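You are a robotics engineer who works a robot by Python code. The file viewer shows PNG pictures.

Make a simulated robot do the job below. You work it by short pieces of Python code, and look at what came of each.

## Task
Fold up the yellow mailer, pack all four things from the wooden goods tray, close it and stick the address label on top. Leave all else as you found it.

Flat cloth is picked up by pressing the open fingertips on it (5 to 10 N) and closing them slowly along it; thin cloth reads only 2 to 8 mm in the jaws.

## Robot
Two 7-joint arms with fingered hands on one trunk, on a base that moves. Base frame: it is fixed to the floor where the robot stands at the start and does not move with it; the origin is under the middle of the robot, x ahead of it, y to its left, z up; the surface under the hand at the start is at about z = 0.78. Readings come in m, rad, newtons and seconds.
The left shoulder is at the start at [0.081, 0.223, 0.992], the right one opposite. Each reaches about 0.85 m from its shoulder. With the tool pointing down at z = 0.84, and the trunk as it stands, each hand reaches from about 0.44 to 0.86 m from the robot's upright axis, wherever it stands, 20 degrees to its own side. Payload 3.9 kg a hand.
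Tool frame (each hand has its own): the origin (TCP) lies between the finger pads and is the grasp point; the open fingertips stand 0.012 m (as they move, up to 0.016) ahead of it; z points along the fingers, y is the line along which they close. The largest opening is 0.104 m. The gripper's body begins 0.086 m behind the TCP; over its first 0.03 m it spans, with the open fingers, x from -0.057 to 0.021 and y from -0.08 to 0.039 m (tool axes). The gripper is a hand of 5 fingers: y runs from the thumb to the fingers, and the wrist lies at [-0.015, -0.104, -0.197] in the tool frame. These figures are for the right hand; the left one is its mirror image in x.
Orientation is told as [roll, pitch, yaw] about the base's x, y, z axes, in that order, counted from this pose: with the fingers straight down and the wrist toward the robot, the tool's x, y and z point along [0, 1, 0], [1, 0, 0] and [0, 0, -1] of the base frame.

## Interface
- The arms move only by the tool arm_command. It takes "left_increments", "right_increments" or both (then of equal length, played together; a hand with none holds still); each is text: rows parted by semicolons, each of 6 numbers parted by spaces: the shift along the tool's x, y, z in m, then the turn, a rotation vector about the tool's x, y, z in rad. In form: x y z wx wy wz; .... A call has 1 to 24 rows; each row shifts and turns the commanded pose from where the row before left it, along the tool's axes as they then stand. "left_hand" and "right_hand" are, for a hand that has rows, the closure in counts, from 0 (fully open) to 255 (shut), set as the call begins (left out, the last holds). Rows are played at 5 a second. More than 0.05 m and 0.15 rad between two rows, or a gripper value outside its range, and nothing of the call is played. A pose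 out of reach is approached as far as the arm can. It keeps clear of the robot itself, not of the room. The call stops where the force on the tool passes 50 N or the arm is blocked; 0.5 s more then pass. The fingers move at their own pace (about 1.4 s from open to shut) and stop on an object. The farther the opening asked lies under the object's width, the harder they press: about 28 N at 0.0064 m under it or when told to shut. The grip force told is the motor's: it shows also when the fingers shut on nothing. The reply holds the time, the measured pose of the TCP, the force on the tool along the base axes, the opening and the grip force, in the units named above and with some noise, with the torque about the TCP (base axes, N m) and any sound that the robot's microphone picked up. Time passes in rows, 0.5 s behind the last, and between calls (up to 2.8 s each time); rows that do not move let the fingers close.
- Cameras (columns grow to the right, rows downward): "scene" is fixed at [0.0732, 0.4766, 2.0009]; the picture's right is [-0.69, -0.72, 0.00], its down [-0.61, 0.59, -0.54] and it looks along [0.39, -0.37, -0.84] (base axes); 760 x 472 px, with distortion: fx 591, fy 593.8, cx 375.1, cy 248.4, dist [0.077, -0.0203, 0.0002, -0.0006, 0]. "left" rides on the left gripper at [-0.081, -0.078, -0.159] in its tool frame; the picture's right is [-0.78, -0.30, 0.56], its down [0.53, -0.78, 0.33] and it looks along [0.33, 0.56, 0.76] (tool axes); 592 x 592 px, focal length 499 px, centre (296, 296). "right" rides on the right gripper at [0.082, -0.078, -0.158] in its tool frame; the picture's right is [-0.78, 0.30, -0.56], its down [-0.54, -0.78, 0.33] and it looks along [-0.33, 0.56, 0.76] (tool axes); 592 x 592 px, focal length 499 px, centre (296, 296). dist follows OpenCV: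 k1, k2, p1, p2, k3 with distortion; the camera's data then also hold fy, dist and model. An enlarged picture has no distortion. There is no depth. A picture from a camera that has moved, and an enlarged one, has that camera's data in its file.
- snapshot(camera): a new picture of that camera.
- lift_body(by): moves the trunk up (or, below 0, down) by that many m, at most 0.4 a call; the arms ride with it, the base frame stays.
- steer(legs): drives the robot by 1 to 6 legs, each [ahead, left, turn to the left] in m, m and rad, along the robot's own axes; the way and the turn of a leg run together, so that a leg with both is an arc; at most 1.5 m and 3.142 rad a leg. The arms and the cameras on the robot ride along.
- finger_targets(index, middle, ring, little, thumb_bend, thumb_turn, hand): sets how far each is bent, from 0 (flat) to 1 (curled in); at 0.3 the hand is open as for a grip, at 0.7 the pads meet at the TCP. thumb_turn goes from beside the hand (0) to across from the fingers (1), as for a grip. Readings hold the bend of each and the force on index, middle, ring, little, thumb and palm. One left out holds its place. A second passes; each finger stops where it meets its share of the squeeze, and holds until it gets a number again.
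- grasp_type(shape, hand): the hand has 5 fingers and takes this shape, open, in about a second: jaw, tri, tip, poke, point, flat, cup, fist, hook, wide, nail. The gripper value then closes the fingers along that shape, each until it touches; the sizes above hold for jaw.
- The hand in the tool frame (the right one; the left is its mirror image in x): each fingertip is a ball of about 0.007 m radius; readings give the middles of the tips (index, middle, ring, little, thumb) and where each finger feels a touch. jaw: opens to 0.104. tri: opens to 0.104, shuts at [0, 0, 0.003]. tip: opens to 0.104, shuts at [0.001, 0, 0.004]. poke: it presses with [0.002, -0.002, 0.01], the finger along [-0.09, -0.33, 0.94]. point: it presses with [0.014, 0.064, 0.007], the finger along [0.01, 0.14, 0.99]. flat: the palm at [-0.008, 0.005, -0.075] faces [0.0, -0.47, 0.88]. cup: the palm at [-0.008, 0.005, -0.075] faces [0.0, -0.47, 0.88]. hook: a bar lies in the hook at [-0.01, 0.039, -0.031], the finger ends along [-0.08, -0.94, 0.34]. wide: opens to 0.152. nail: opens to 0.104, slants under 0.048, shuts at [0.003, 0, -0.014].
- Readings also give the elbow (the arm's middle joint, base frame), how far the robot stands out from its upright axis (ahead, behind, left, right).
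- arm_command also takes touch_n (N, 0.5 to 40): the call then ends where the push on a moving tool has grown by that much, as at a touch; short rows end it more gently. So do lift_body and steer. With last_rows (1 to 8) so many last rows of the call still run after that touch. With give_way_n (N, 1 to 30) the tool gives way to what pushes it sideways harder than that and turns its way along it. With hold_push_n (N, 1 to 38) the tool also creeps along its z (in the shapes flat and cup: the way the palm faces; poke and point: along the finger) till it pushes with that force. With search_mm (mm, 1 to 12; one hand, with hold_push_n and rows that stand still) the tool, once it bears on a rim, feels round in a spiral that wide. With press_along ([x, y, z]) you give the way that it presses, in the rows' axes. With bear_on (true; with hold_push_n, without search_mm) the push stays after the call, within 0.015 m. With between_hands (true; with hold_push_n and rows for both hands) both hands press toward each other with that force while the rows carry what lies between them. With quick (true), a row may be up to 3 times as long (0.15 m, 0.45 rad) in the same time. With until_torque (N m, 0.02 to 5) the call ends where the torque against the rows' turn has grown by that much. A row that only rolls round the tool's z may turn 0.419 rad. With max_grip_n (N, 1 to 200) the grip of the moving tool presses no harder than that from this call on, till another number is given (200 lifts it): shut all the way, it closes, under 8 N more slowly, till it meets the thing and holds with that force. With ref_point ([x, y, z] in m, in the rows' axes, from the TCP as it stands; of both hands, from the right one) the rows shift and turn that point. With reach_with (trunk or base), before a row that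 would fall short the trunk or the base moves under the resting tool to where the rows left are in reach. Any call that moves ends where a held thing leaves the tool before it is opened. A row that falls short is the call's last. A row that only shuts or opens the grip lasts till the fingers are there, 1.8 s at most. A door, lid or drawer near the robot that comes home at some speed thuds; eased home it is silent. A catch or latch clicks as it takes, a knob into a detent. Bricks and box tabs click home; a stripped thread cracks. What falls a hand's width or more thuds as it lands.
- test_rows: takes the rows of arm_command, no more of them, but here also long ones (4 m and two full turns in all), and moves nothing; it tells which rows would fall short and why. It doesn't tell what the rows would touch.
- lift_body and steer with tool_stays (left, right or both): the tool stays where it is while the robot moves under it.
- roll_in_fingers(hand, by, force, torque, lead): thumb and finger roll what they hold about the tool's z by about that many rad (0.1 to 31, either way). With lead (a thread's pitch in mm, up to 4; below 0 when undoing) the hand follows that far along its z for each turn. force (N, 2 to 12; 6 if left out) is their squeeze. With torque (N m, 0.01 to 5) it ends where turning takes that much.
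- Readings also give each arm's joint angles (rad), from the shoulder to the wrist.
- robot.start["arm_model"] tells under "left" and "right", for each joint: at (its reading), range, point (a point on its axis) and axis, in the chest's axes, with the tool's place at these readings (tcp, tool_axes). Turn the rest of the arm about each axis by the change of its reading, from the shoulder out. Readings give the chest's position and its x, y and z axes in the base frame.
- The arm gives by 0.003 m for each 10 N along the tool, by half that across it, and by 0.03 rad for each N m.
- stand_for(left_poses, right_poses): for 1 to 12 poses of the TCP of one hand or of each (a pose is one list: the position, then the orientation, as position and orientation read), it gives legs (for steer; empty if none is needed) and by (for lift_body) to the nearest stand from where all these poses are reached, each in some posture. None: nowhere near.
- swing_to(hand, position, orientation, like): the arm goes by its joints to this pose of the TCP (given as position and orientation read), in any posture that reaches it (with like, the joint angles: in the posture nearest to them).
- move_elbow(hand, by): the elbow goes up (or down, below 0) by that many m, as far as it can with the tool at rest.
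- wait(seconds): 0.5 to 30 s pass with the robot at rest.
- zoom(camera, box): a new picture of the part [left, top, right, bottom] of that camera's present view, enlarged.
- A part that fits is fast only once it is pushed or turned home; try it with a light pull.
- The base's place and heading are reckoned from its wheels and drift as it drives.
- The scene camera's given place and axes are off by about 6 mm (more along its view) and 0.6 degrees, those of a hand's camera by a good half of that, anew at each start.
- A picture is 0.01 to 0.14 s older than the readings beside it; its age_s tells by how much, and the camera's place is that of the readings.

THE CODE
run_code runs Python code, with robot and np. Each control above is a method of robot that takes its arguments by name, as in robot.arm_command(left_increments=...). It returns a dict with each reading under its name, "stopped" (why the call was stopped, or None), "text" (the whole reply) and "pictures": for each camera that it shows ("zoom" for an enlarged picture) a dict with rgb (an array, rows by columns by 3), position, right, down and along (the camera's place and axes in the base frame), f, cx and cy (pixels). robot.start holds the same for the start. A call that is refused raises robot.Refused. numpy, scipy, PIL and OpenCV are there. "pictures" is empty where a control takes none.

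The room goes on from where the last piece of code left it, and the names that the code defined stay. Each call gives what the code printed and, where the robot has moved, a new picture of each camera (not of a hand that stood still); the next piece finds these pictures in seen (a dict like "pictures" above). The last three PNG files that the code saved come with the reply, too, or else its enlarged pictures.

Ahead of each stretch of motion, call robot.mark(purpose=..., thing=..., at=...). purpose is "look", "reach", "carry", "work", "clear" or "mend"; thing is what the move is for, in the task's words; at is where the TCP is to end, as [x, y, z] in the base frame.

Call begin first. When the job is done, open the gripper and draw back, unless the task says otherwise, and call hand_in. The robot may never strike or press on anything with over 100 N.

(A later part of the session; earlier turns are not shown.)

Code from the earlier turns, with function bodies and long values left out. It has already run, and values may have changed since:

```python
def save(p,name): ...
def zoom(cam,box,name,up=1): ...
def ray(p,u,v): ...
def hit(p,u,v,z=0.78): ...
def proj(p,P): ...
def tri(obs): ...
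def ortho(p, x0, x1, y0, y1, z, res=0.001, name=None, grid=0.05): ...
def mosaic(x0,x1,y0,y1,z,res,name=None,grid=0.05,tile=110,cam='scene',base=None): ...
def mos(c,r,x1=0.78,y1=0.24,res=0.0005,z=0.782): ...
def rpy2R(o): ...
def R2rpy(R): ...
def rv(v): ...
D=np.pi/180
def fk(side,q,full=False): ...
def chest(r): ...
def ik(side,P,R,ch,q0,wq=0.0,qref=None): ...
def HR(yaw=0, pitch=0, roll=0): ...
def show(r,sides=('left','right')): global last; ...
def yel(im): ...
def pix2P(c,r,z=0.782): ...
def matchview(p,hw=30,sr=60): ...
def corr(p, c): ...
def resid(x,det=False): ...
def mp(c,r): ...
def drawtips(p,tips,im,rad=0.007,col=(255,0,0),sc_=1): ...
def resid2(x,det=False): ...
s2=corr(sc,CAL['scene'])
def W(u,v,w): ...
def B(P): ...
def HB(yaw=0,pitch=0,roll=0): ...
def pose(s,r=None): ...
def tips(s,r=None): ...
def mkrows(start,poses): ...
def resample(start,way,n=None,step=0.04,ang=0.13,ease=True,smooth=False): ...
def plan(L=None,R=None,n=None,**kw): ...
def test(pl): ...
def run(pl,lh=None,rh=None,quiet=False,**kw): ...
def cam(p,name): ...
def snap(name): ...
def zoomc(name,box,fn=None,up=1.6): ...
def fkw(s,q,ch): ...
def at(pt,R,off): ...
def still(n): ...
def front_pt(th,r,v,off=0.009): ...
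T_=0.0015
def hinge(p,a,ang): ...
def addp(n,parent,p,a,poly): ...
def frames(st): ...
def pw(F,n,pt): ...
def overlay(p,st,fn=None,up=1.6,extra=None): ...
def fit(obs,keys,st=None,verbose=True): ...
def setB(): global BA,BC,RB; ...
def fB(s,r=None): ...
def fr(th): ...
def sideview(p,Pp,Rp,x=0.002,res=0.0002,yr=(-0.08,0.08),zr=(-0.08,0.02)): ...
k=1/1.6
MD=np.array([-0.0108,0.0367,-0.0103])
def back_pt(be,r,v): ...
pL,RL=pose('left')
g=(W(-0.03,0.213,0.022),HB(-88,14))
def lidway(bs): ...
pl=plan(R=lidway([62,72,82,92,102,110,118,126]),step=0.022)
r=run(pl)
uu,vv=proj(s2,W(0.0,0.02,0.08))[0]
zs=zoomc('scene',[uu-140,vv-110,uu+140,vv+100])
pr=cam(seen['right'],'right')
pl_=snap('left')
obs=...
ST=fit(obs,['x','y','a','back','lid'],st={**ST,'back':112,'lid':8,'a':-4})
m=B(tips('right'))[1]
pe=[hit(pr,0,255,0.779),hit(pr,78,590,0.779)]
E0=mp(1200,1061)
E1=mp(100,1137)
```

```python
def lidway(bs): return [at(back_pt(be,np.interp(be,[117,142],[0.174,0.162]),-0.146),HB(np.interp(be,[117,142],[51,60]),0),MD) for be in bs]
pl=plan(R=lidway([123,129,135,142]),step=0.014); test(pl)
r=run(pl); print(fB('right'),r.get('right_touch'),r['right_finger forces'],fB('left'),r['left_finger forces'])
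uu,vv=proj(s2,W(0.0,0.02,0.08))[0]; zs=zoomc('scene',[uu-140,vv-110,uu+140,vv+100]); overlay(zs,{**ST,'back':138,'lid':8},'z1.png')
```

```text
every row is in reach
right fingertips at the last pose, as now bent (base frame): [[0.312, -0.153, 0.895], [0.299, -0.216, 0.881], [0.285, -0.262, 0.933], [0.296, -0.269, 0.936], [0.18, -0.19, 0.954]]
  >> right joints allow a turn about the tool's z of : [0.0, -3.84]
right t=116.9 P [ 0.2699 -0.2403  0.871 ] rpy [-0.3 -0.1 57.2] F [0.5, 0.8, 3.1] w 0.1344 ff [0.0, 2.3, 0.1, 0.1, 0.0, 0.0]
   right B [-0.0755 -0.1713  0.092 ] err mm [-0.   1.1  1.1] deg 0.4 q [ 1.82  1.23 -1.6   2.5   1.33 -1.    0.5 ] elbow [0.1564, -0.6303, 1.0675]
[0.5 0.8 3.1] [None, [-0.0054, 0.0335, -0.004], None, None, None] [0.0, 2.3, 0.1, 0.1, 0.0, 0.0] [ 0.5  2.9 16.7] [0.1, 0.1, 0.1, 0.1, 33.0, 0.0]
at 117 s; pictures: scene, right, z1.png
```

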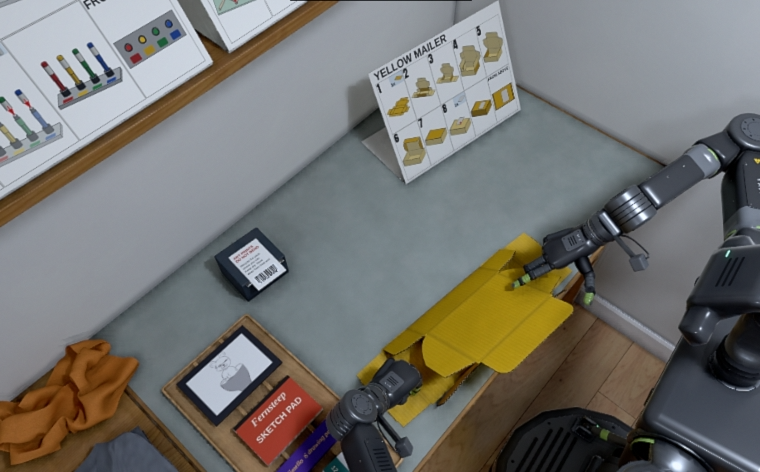

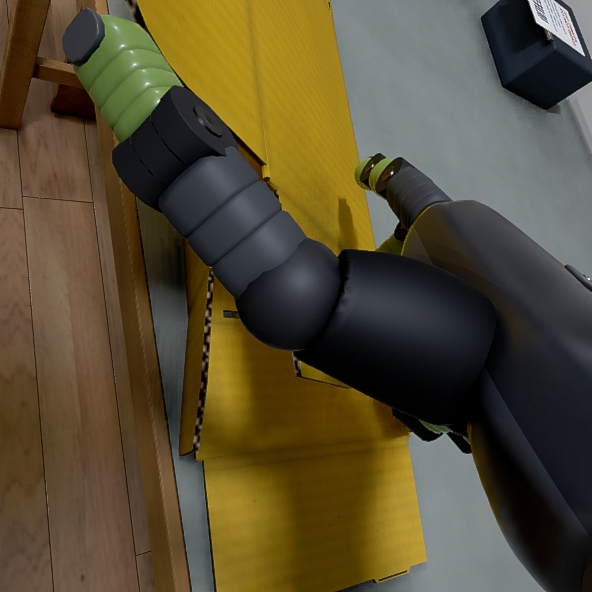

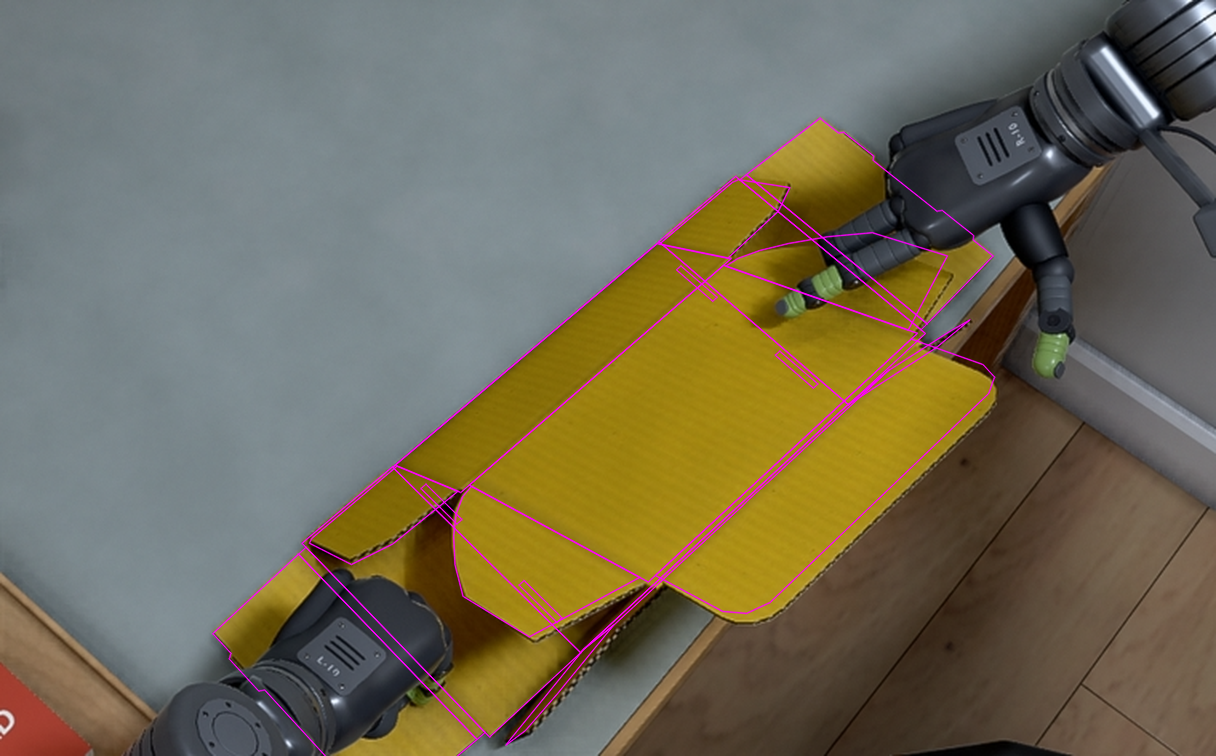

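```python
def lidway(bs): return [at(back_pt(be,np.interp(be,[60,117,142],[0.18,0.174,0.162]),-0.146),HB(np.interp(be,[60,117,142],[55,55,60]),0),MD) for be in bs]
out=at((0.165,-0.245,0.135),HB(75,0),MD)
robot.mark(purpose="clear",thing="back wall of the yellow mailer",at=list(out[0]))
pl=plan(R=lidway([132,120,108,96,84,72,61])+[at((0.178,-0.19,0.148),HB(62,0),MD),out],step=0.03,smooth=True); test(pl)
r=run(pl)
pL,RL=pose('left'); g=(W(0.0,0.075,0.024),HB(-72,5))
robot.mark(purpose="reach",thing="yellow mailer (hold its floor down)",at=list(g[0]))
pl=plan(L=[(pL+[0,0,0.022],RL),(W(-0.015,0.15,0.045),HB(-78,10)),(W(-0.002,0.085,0.04),HB(-73,6)),g],smooth=True); test(pl)
r=run(pl)
r=show(robot.grasp_type(shape='point',hand='right'),['right'])
uu,vv=proj(s2,W(0.05,0.0,0.06))[0]; zs=zoomc('scene',[uu-140,vv-110,uu+140,vv+100]); overlay(zs,{**ST,'back':72,'lid':2},'z1.png')
pr=snap('right'); overlay(pr,{**ST,'back':72,'lid':2},'z2.png'); pl_=snap('left'); overlay(pl_,{**ST,'back':72,'lid':2},'z3.png')
```

```text
every row is in reach
right fingertips at the last pose, as now bent (base frame): [[0.503, -0.262, 0.927], [0.507, -0.325, 0.913], [0.506, -0.374, 0.966], [0.519, -0.378, 0.968], [0.386, -0.331, 0.987]]
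  >> right joints allow a turn about the tool's z of : [3.84, -2.094]
right t=120.2 P [ 0.4862 -0.3578  0.9028] rpy [ 0.3  0.2 72.4] F [0.3, -0.7, 0.1] w 0.1344 ff [0.0, 0.1, 0.1, 0.0, 0.1, 0.0]
   right B [ 0.1462 -0.2783  0.1238] err mm [ 1.1 -0.7 -0.9] deg 0.4 q [ 1.73  1.06 -1.44  1.45  1.99 -1.23 -0.77] elbow [0.2024, -0.5949, 1.0616]
every row is in reach
left fingertips at the last pose, as now bent (base frame): [[0.35, -0.006, 0.789], [0.366, 0.0, 0.79], [0.379, 0.018, 0.858], [0.39, 0.022, 0.862], [0.357, 0.001, 0.792]]
  >> left joints allow a turn about the tool's z of : [2.618, -3.142]
left t=122.0 P [0.3575 0.0007 0.7943] rpy [ -0.2  -4.9 -74.8] F [-0.6, 0.2, 0.1] w 0.0002 ff [0.0, 0.0, 0.0, 0.0, 0.0, 0.0]
   left B [0.0005 0.0737 0.0153] err mm [ 0.4 -1.4 -8.7] deg 0.2 q [ 1.6   0.78 -1.64  1.8   1.84 -0.8  -0.61] elbow [0.1335, 0.3418, 1.0278]
right t=123.6 P [ 0.4866 -0.3589  0.9018] rpy [ 0.5  0.3 72.4] F [0.3, 0.1, -0.7] w 0.0 ff [0.0, 0.0, 0.0, 0.0, 0.0, 0.1]
at 124 s; pictures: scene, right, left, z1.png, z2.png, z3.png
```

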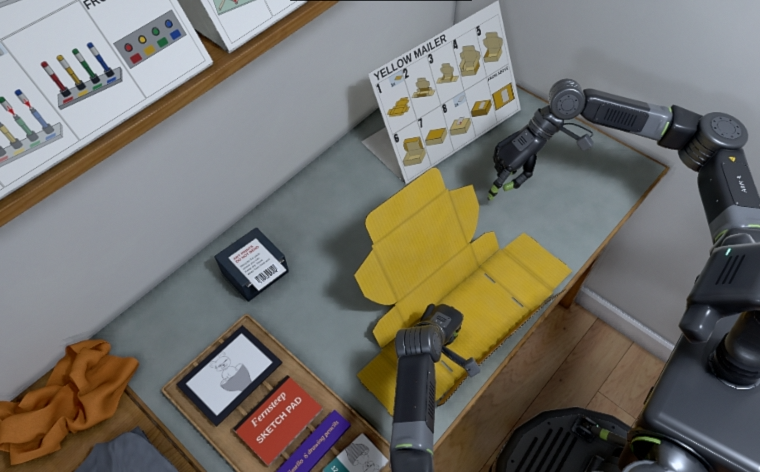

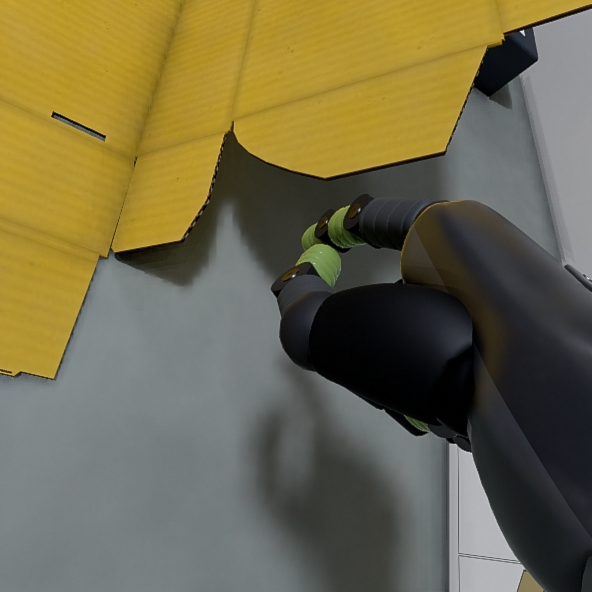

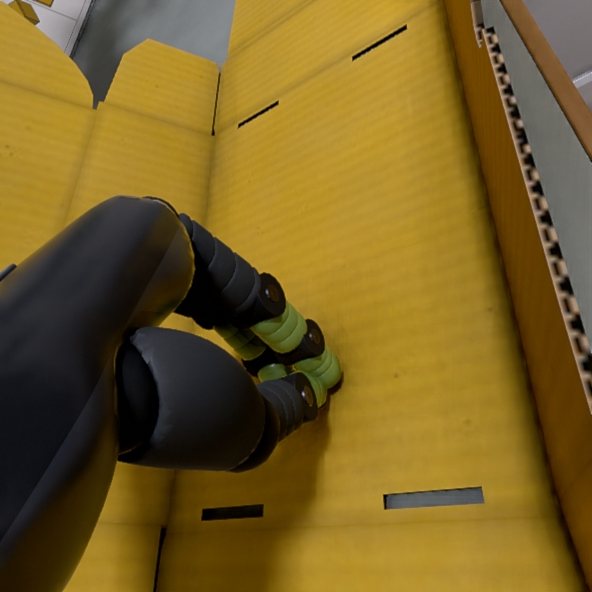

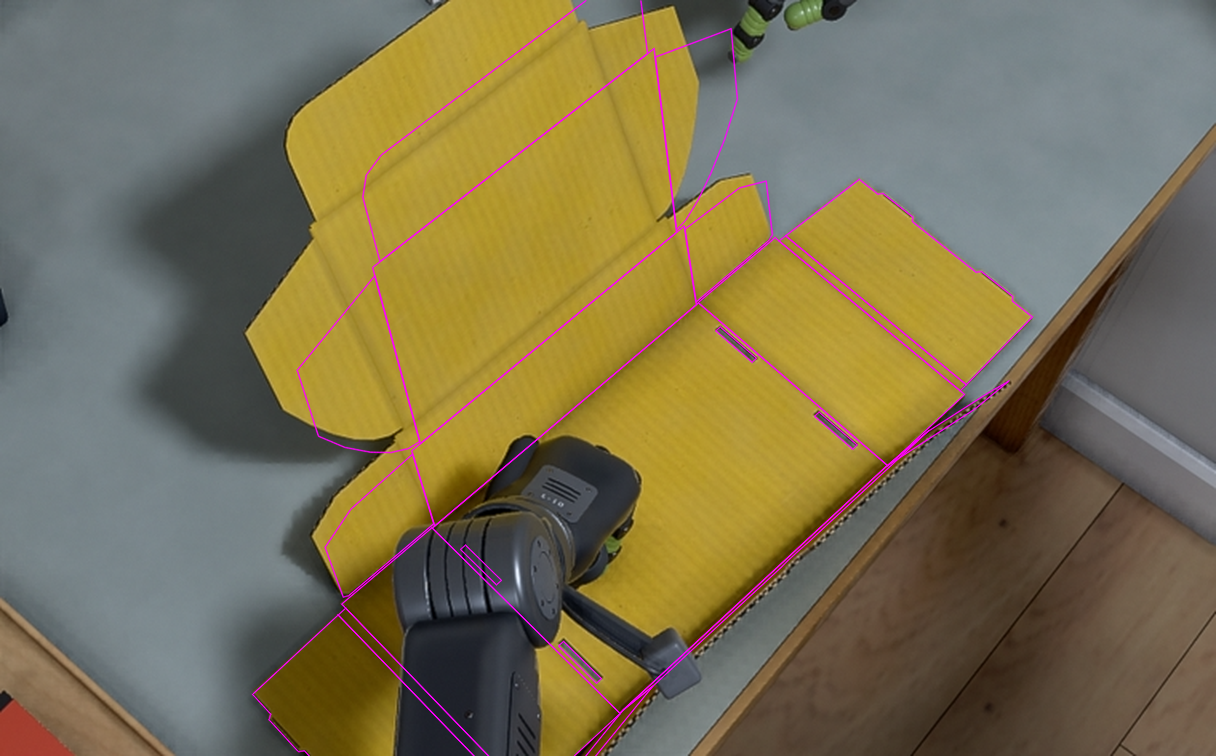

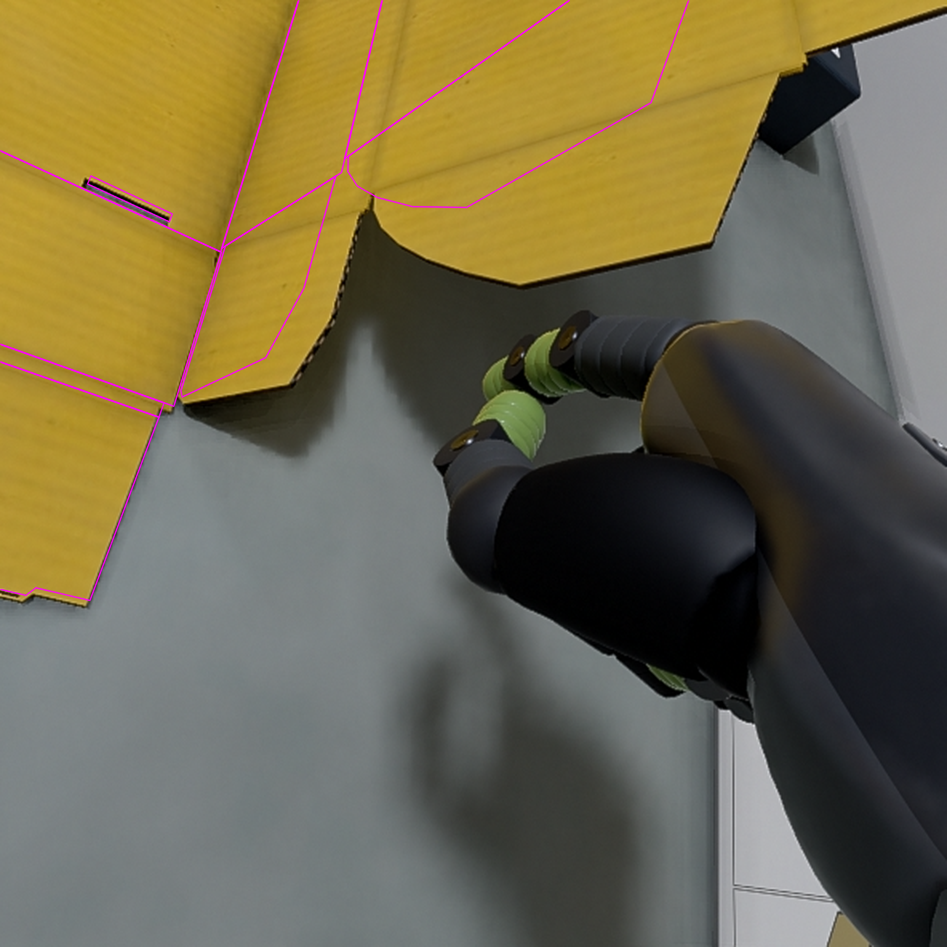

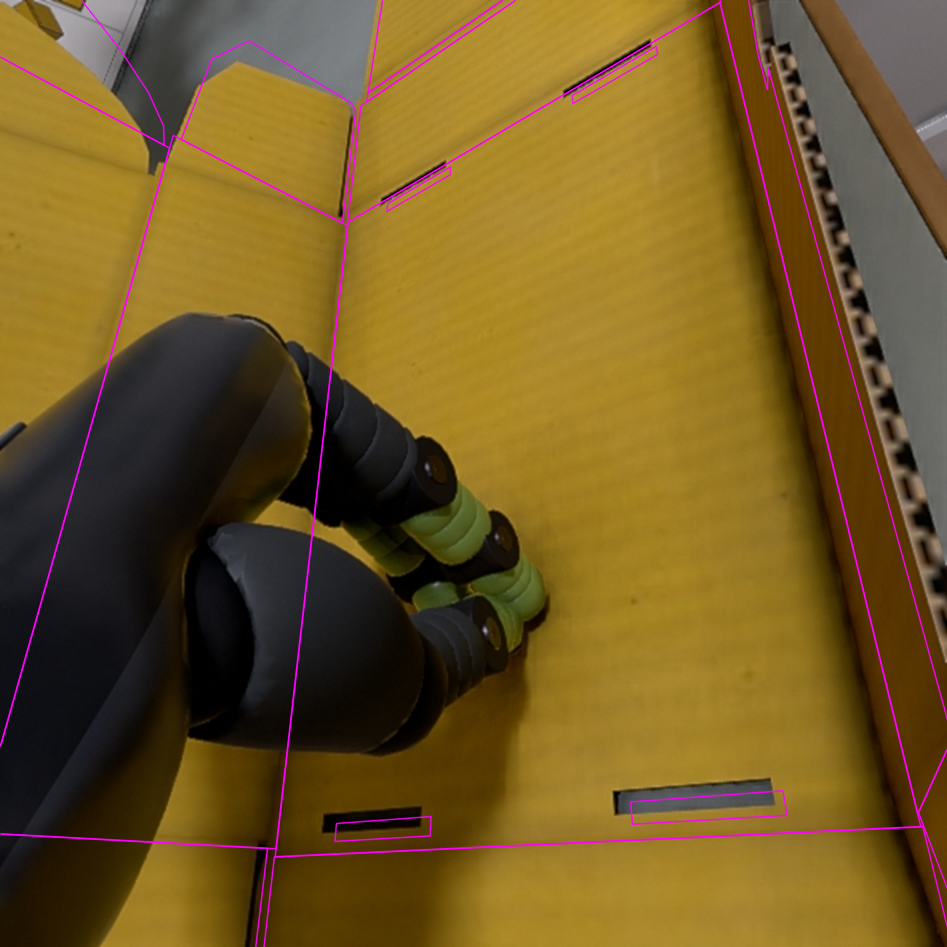

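```python
obs=[(zs,'floor',(.042,-.115),(737*k,343*k)),(zs,'floor',(-.042,-.115),(836*k,428*k)),(zs,'innerR',(-.0733,-.2723),(1031*k,317*k)),(zs,'innerL',(.0733,.2723),(253*k,693*k)),(zs,'lid',(.3077,.111),(311*k,226*k)),(zs,'dustL',(.2784,.174),(245*k,333*k)),(zs,'dustR',(.2784,-.174),(672*k,6*k)),(zs,'ebR',(.1345,-.1926),(750*k,175*k)),(zs,'ebL',(.1345,.1926),(313*k,535*k)),(pr,'floor',(.042,-.115),(127*k,201*k)),(pr,'ebR',(.1345,-.1926),(291*k,382*k)),(pr,'dustR',(.2784,-.174),(711*k,243*k)),(pr,'innerR',(.0733,-.2723),(89*k,604*k)),(zs,'efR',(-.1345,-.1926),(1009*k,383*k))]
ST=fit(obs,['x','y','a','back','lid','efR'],st={**ST,'back':58,'lid':0,'front':77}); setB()
robot.mark(purpose="work",thing="yellow mailer (hold its floor down)",at=list(pose('left')[0]))
r=show(robot.arm_command(left_increments="0 0 0.001 0 0 0; "+still(4),hold_push_n=16,bear_on=True)); print(B(tips('left'))[[0,1,4]],r['right_fingertips'])
PC={'right':np.array([0.0125,0.061,0.002]),'left':np.array([-0.0125,0.061,0.002])}
def earpt(name,wall,th,phi,s,h,off=0.0085):
    g=1 if name[-1]=='L' else -1; e=1 if wall=='back' else -1
    F=frames({**ST,wall:th,name:phi}); return B(pw(F,name,(e*(0.08+h),g*(0.118+s),T_-off)))
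def earway(side,name,wall,th0,phis,yaws,up=18,dn=14):
    out=[]
    for ph in phis:
        th=th0+(up if ph<90 else dn)*np.cos(ph*D)*min(1,max(ph,0)/15)
        s=np.interp(ph,[0,45,90,165],[0.066,0.06,0.054,0.054]); h=np.interp(ph,[0,90,165],[0.046,0.04,0.046])
        out.append(at(earpt(name,wall,th,ph,s,h),HB(np.interp(ph,*yaws)),PC[side]))
    return out
for ph in (0,15,30,60,90,120,150,162): 
    w=earway('right','ebR','back',ST['back'],[ph],([0,60,162],[90,85,52]))[0]; print(ph,B(w[0]+w[1]@PC['right']))
st_=at((0.136,-0.187,0.04),HB(90),PC['right'])
robot.mark(purpose="reach",thing="back right ear of the yellow mailer",at=list(st_[0]))
pl=plan(R=[at((0.142,-0.205,0.075),HB(86),PC['right']),st_],step=0.025,smooth=True); test(pl)
r=run(pl); overlay(snap('right'),ST,'z1.png')
```

```text
{'x': 0.3535, 'y': -0.0736, 'a': -2.8559, 'back': 57.4595, 'lid': 1.999, 'efR': -8.5958} res mm [ 0.1  0.3  0.   0.7  1.3 -0.5 -0.2 -0.5 -0.5  1.5 -0.1 -0.1  0.1 -0.8  0.9 -1.1 -0.9  0.1  0.7 -0.3  0.4 -0.5  1.5 -0.5 -0.6 -0.5  1.  -0.7]
  >> left joints allow a turn about the tool's z of : [2.618, -3.142]
left t=124.8 P [ 0.3559 -0.0005  0.7946] rpy [ -0.5  -5.  -74.8] F [-3.3, 3.4, 16.9] w 0.0002 ff [0.0, 0.0, 0.0, 0.0, 0.0, 0.0]
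right t=124.8 P [ 0.4853 -0.3571  0.9013] rpy [ 0.5  0.3 72.4] F [0.2, 0.7, 0.9] w 0.096 ff [0.0, 0.0, 0.0, 0.0, 0.1, 0.0]
[[-0.0077  0.0675  0.0114]
 [ 0.0084  0.0736  0.0127]
 [-0.0018  0.0745  0.0145]] [[0.0144, 0.0636, -0.0003], [-0.0099, -0.007, -0.0571], [-0.0249, -0.0101, -0.0628], [-0.0363, -0.0102, -0.0672], [0.0179, 0.0311, -0.0276]]
0 [ 0.1119 -0.184   0.0357]
15 [ 0.0837 -0.182   0.0471]
30 [ 0.0702 -0.1759  0.0505]
60 [ 0.0546 -0.1544  0.0584]
90 [ 0.056  -0.1265  0.0643]
120 [ 0.0677 -0.0984  0.0667]
150 [ 0.0871 -0.0755  0.0575]
162 [ 0.0956 -0.0693  0.0511]
every row is in reach
right fingertips at the last pose, as now bent (base frame): [[0.479, -0.266, 0.823], [0.5, -0.337, 0.88], [0.514, -0.341, 0.886], [0.526, -0.341, 0.89], [0.475, -0.298, 0.849]]
  >> right joints allow a turn about the tool's z of : [3.84, -1.92]
right t=126.7 P [ 0.4912 -0.3301  0.8202] rpy [-0.2 -0.1 86.9] F [0.3, -1.1, 0.1] w 0.096 ff [0.1, 0.0, 0.0, 0.0, 0.1, 0.1]
   right B [ 0.1503 -0.2493  0.0412] err mm [ 1.7 -1.4 -0.8] deg 0.3 q [ 1.55  0.94 -1.42  1.33  2.03 -1.22 -1.09] elbow [0.2273, -0.571, 1.0224]
at 127 s; pictures: scene, right, z1.png
```

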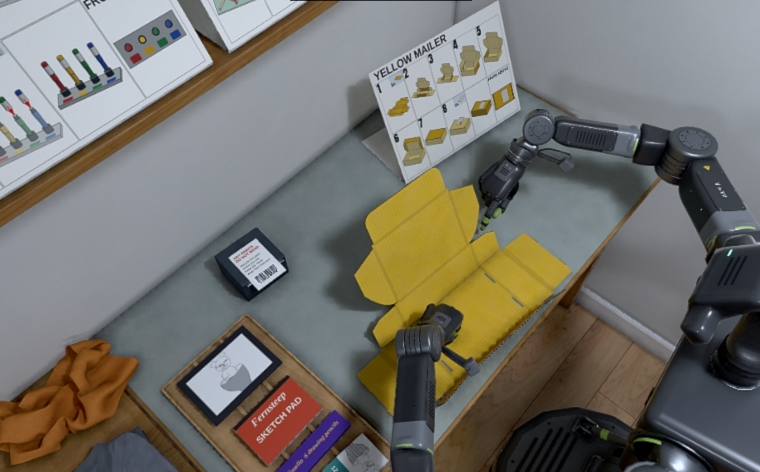

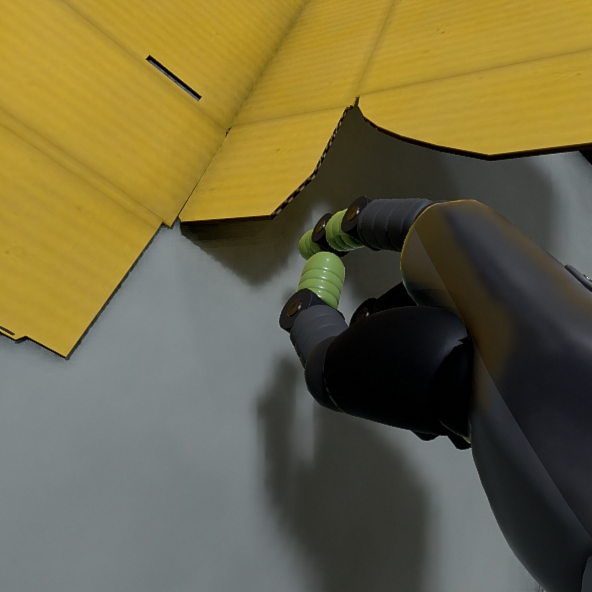

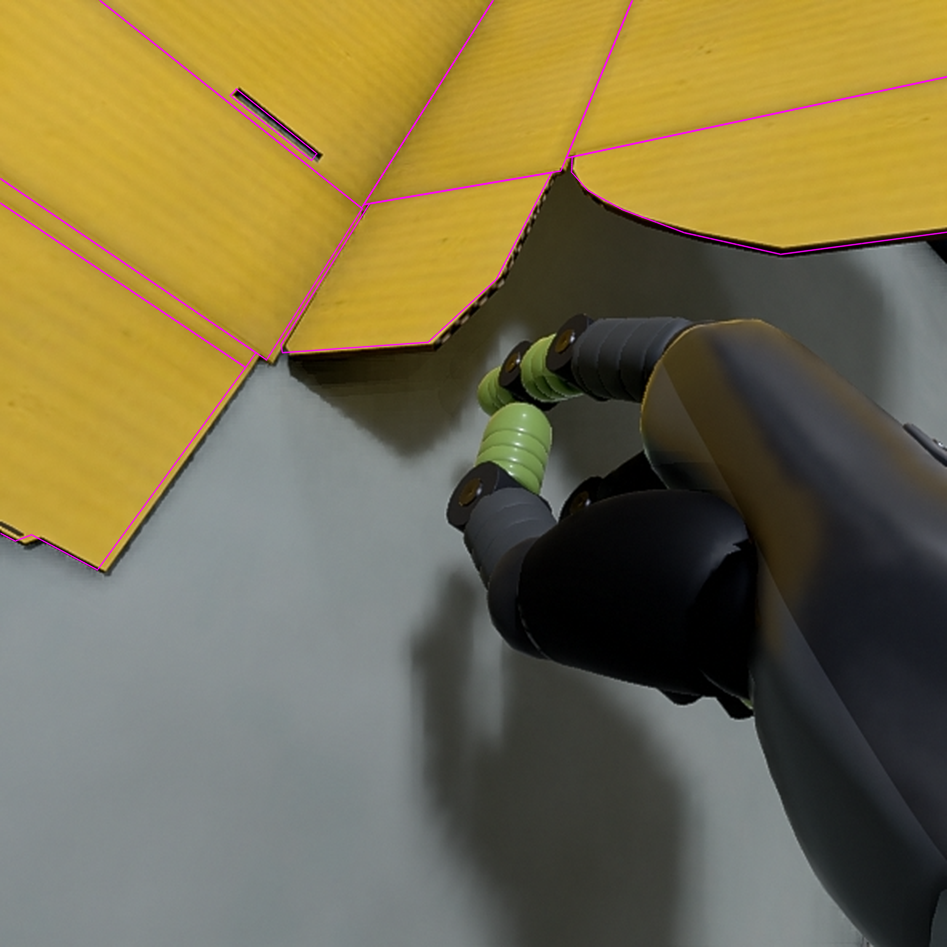

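```python
ps=snap('scene'); pl_=snap('left'); pr=snap('right')
z=zoomc('scene',[260,130,620,400]); overlay(z,ST,'a.png',up=1.6); overlay(pl_,ST,'b.png'); overlay(pr,ST,'c.png')
```

```text
at 127 s; pictures: a.png, b.png, c.png
```

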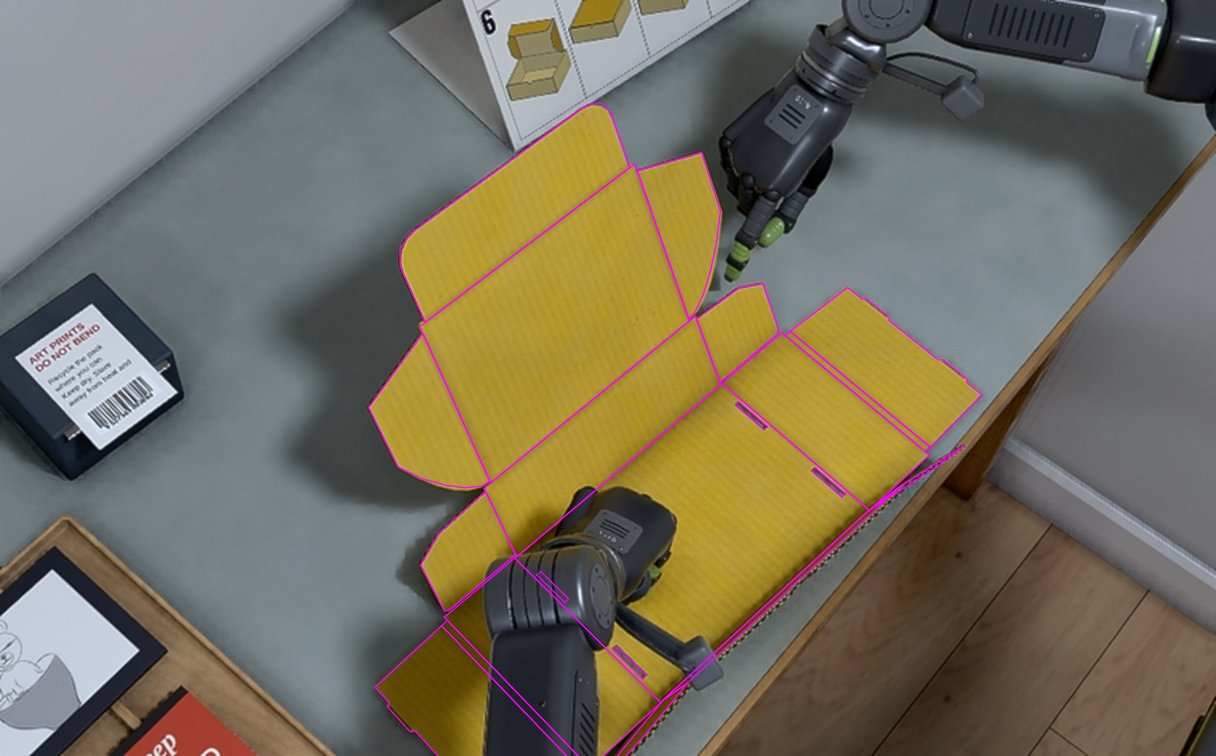

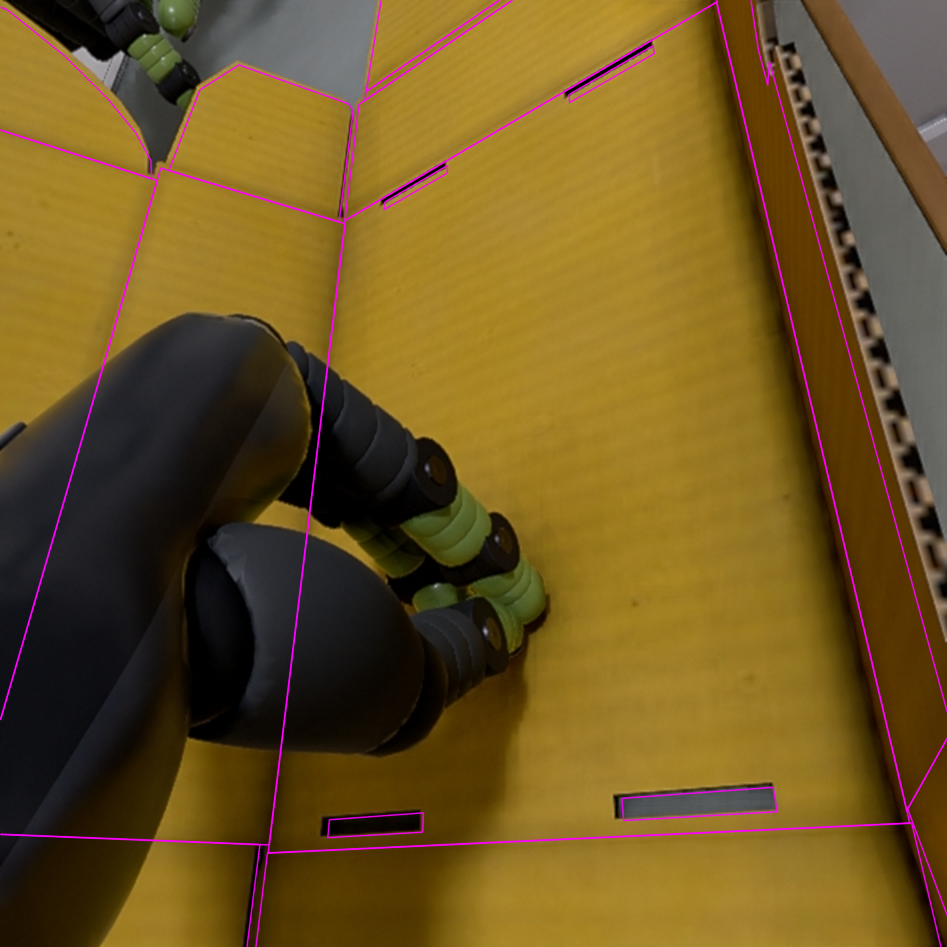

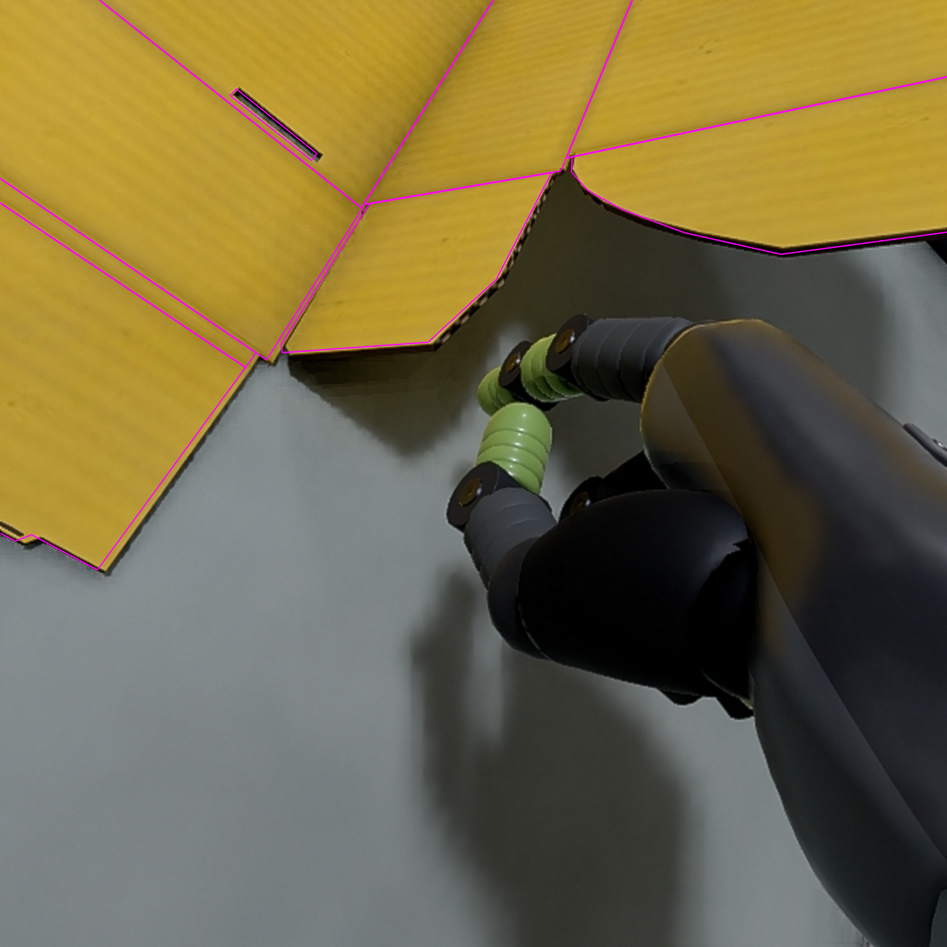

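```python
phis=[0,15,30,45,60,75,90,105,120,135,150,162]
way=earway('right','ebR','back',ST['back'],phis,([0,60,162],[90,85,52]))
for ph,(P,R) in zip(phis,way):
    print(ph,B(P+R@PC['right']).round(3),B(P).round(3))
pl=plan(R=way,step=0.02,smooth=True); print(len(pl['right'])); test(pl)
```

```text
0 [ 0.112 -0.184  0.036] [ 0.124 -0.245  0.038]
15 [ 0.084 -0.182  0.047] [ 0.095 -0.243  0.049]
30 [ 0.07  -0.176  0.05 ] [ 0.08  -0.237  0.052]
45 [ 0.06  -0.166  0.054] [ 0.069 -0.228  0.056]
60 [ 0.055 -0.154  0.058] [ 0.062 -0.216  0.06 ]
75 [ 0.053 -0.141  0.062] [ 0.055 -0.203  0.064]
90 [ 0.056 -0.127  0.064] [ 0.053 -0.189  0.066]
105 [ 0.06  -0.112  0.067] [ 0.052 -0.174  0.069]
120 [ 0.068 -0.098  0.067] [ 0.054 -0.159  0.069]
135 [ 0.077 -0.086  0.063] [ 0.058 -0.145  0.065]
150 [ 0.087 -0.075  0.058] [ 0.063 -0.133  0.06 ]
162 [ 0.096 -0.069  0.051] [ 0.068 -0.125  0.053]
12
every row is in reach
right fingertips at the last pose, as now bent (base frame): [[0.444, -0.145, 0.834], [0.417, -0.213, 0.891], [0.426, -0.225, 0.897], [0.435, -0.233, 0.901], [0.421, -0.167, 0.861]]
at 127 s; pictures: scene
```

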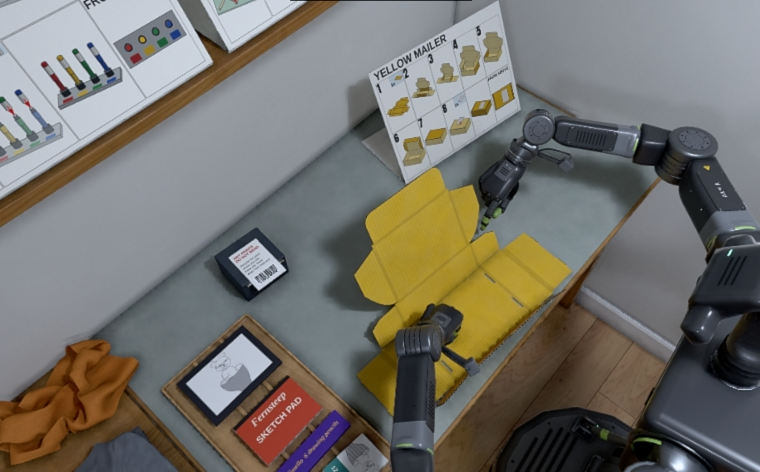

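```python
pl=plan(R=way,step=0.02,smooth=True,n=16)
robot.mark(purpose="work",thing="back right ear of the yellow mailer",at=list(map(float,way[-1][0])))
r=run(pl)
print(fB('right'),fB('left'))
z=zoomc('scene',[330,150,600,352]); overlay(z,{**ST,'ebR':160},'a.png',up=1.4)
```

```text
>> right joints allow a turn about the tool's z of : [2.618, -3.316]
right t=130.4 P [ 0.4144 -0.2012  0.8343] rpy [-0.1  0.1 49.5] F [-0.7, 0.3, -0.2] w 0.0 ff [0.5, 0.0, 0.0, 0.0, 0.0, 0.1]
   right B [ 0.0671 -0.1244  0.0553] err mm [-0.7  0.7  2.2] deg 0.4 q [ 1.66  0.92 -1.56  2.    1.25 -0.95  0.44] elbow [0.2364, -0.5665, 1.0421]
[-0.7  0.3 -0.2] [-3.3  1.9 15.1]
at 130 s; pictures: scene, right, a.png
```

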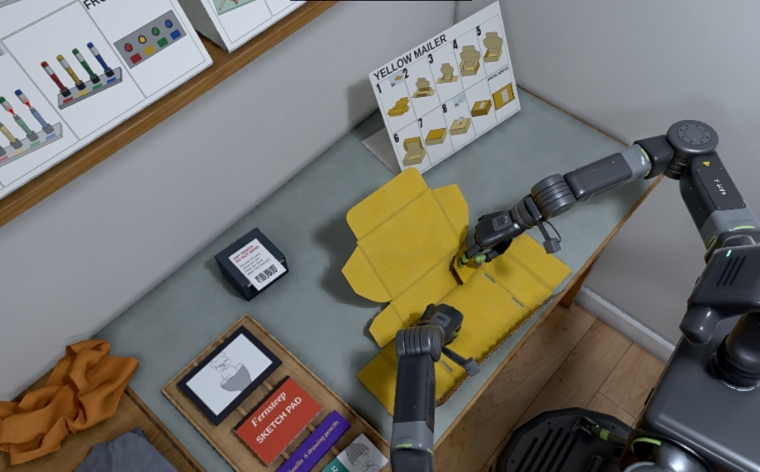

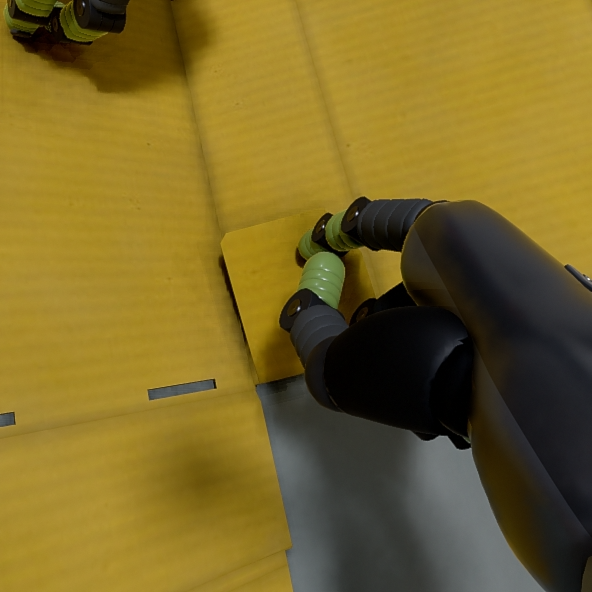

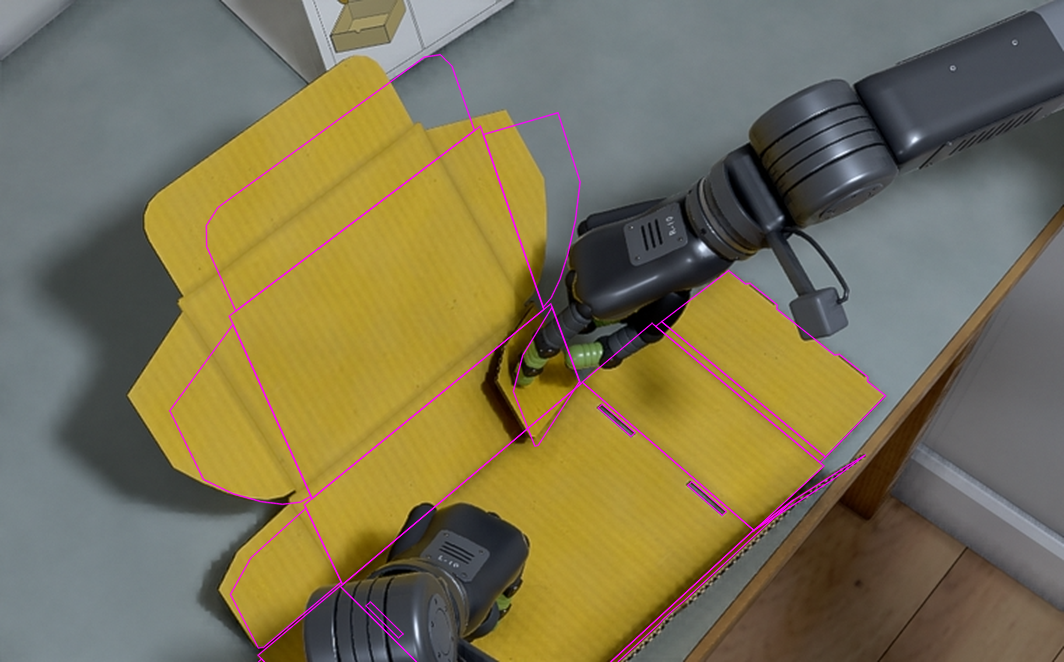

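```python
pr=cam(seen['right'],'right')
k=1/1.4
st=fit([(z,'lid',(0.3077,0.111),(180*k,300*k)),(z,'lid',(0.3077,-0.111),(420*k,123*k)),(pr,'ebR',(0.085,-0.1926),(226,233)),(pr,'ebR',(0.0825,-0.189),(221,241)),(z,'dustL',(0.2208,0.174),(174*k,468*k))],['back','lid','ebR'],{**ST,'ebR':160,'back':45})
overlay(pr,st,'b.png')
```

```text
{'back': 40.4933, 'lid': 2.3233, 'ebR': 159.4116} res mm [-1.2  1.2  1.1 -1.6 -0.3  1.8  0.6  2.1 -0.9 -1.1]
at 130 s; pictures: b.png
```

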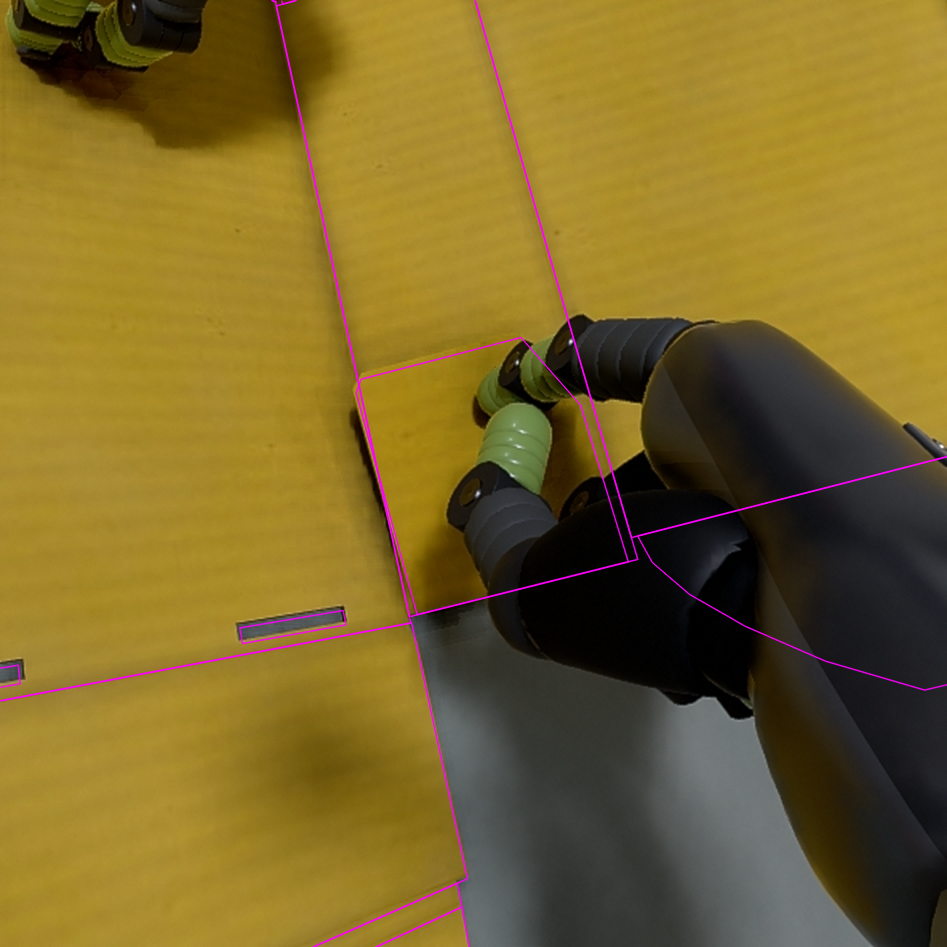

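```python
way=earway('right','ebR','back',55,[150,130,108],([0,60,162],[90,85,52]))
way+=[at((0.03,-0.125,0.10),HB(78),PC['right']),at((-0.04,-0.19,0.10),HB(84),PC['right']),at((-0.105,-0.205,0.085),HB(85),PC['right']),at((-0.12,-0.186,0.045),HB(85),PC['right'])]
pl=plan(R=way,step=0.035,smooth=True); print(len(pl['right'])); t=test(pl)
if 'every row is in reach' in t['text']:
    robot.mark(purpose="reach",thing="front right ear of the yellow mailer",at=list(map(float,way[-1][0])))
    r=run(pl)
    z=zoomc('scene',[330,150,600,352]); overlay(z,{**ST,'ebR':85},'a.png',up=1.4); pr=cam(seen['right'],'right') if False else snap('right'); overlay(pr,{**ST,'ebR':85},'b.png')
```

```text
11
every row is in reach
right fingertips at the last pose, as now bent (base frame): [[0.222, -0.251, 0.826], [0.236, -0.324, 0.883], [0.25, -0.329, 0.889], [0.262, -0.33, 0.893], [0.215, -0.282, 0.853]]
  >> right joints allow a turn about the tool's z of : [0.175, -3.491]
right t=133.7 P [ 0.2288 -0.3152  0.8265] rpy [-0.2 -0.3 81.9] F [-0.3, 1.1, -0.4] w 0.096 ff [0.1, 0.1, 0.1, 0.0, 0.1, 0.0]
   right B [-0.1126 -0.2475  0.0475] err mm [0.3 0.4 0.5] deg 0.5 q [ 1.51  1.55 -1.5   2.44  1.76 -0.89 -0.51] elbow [0.0595, -0.6731, 1.0521]
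at 134 s; pictures: scene, right, a.png, b.png
```

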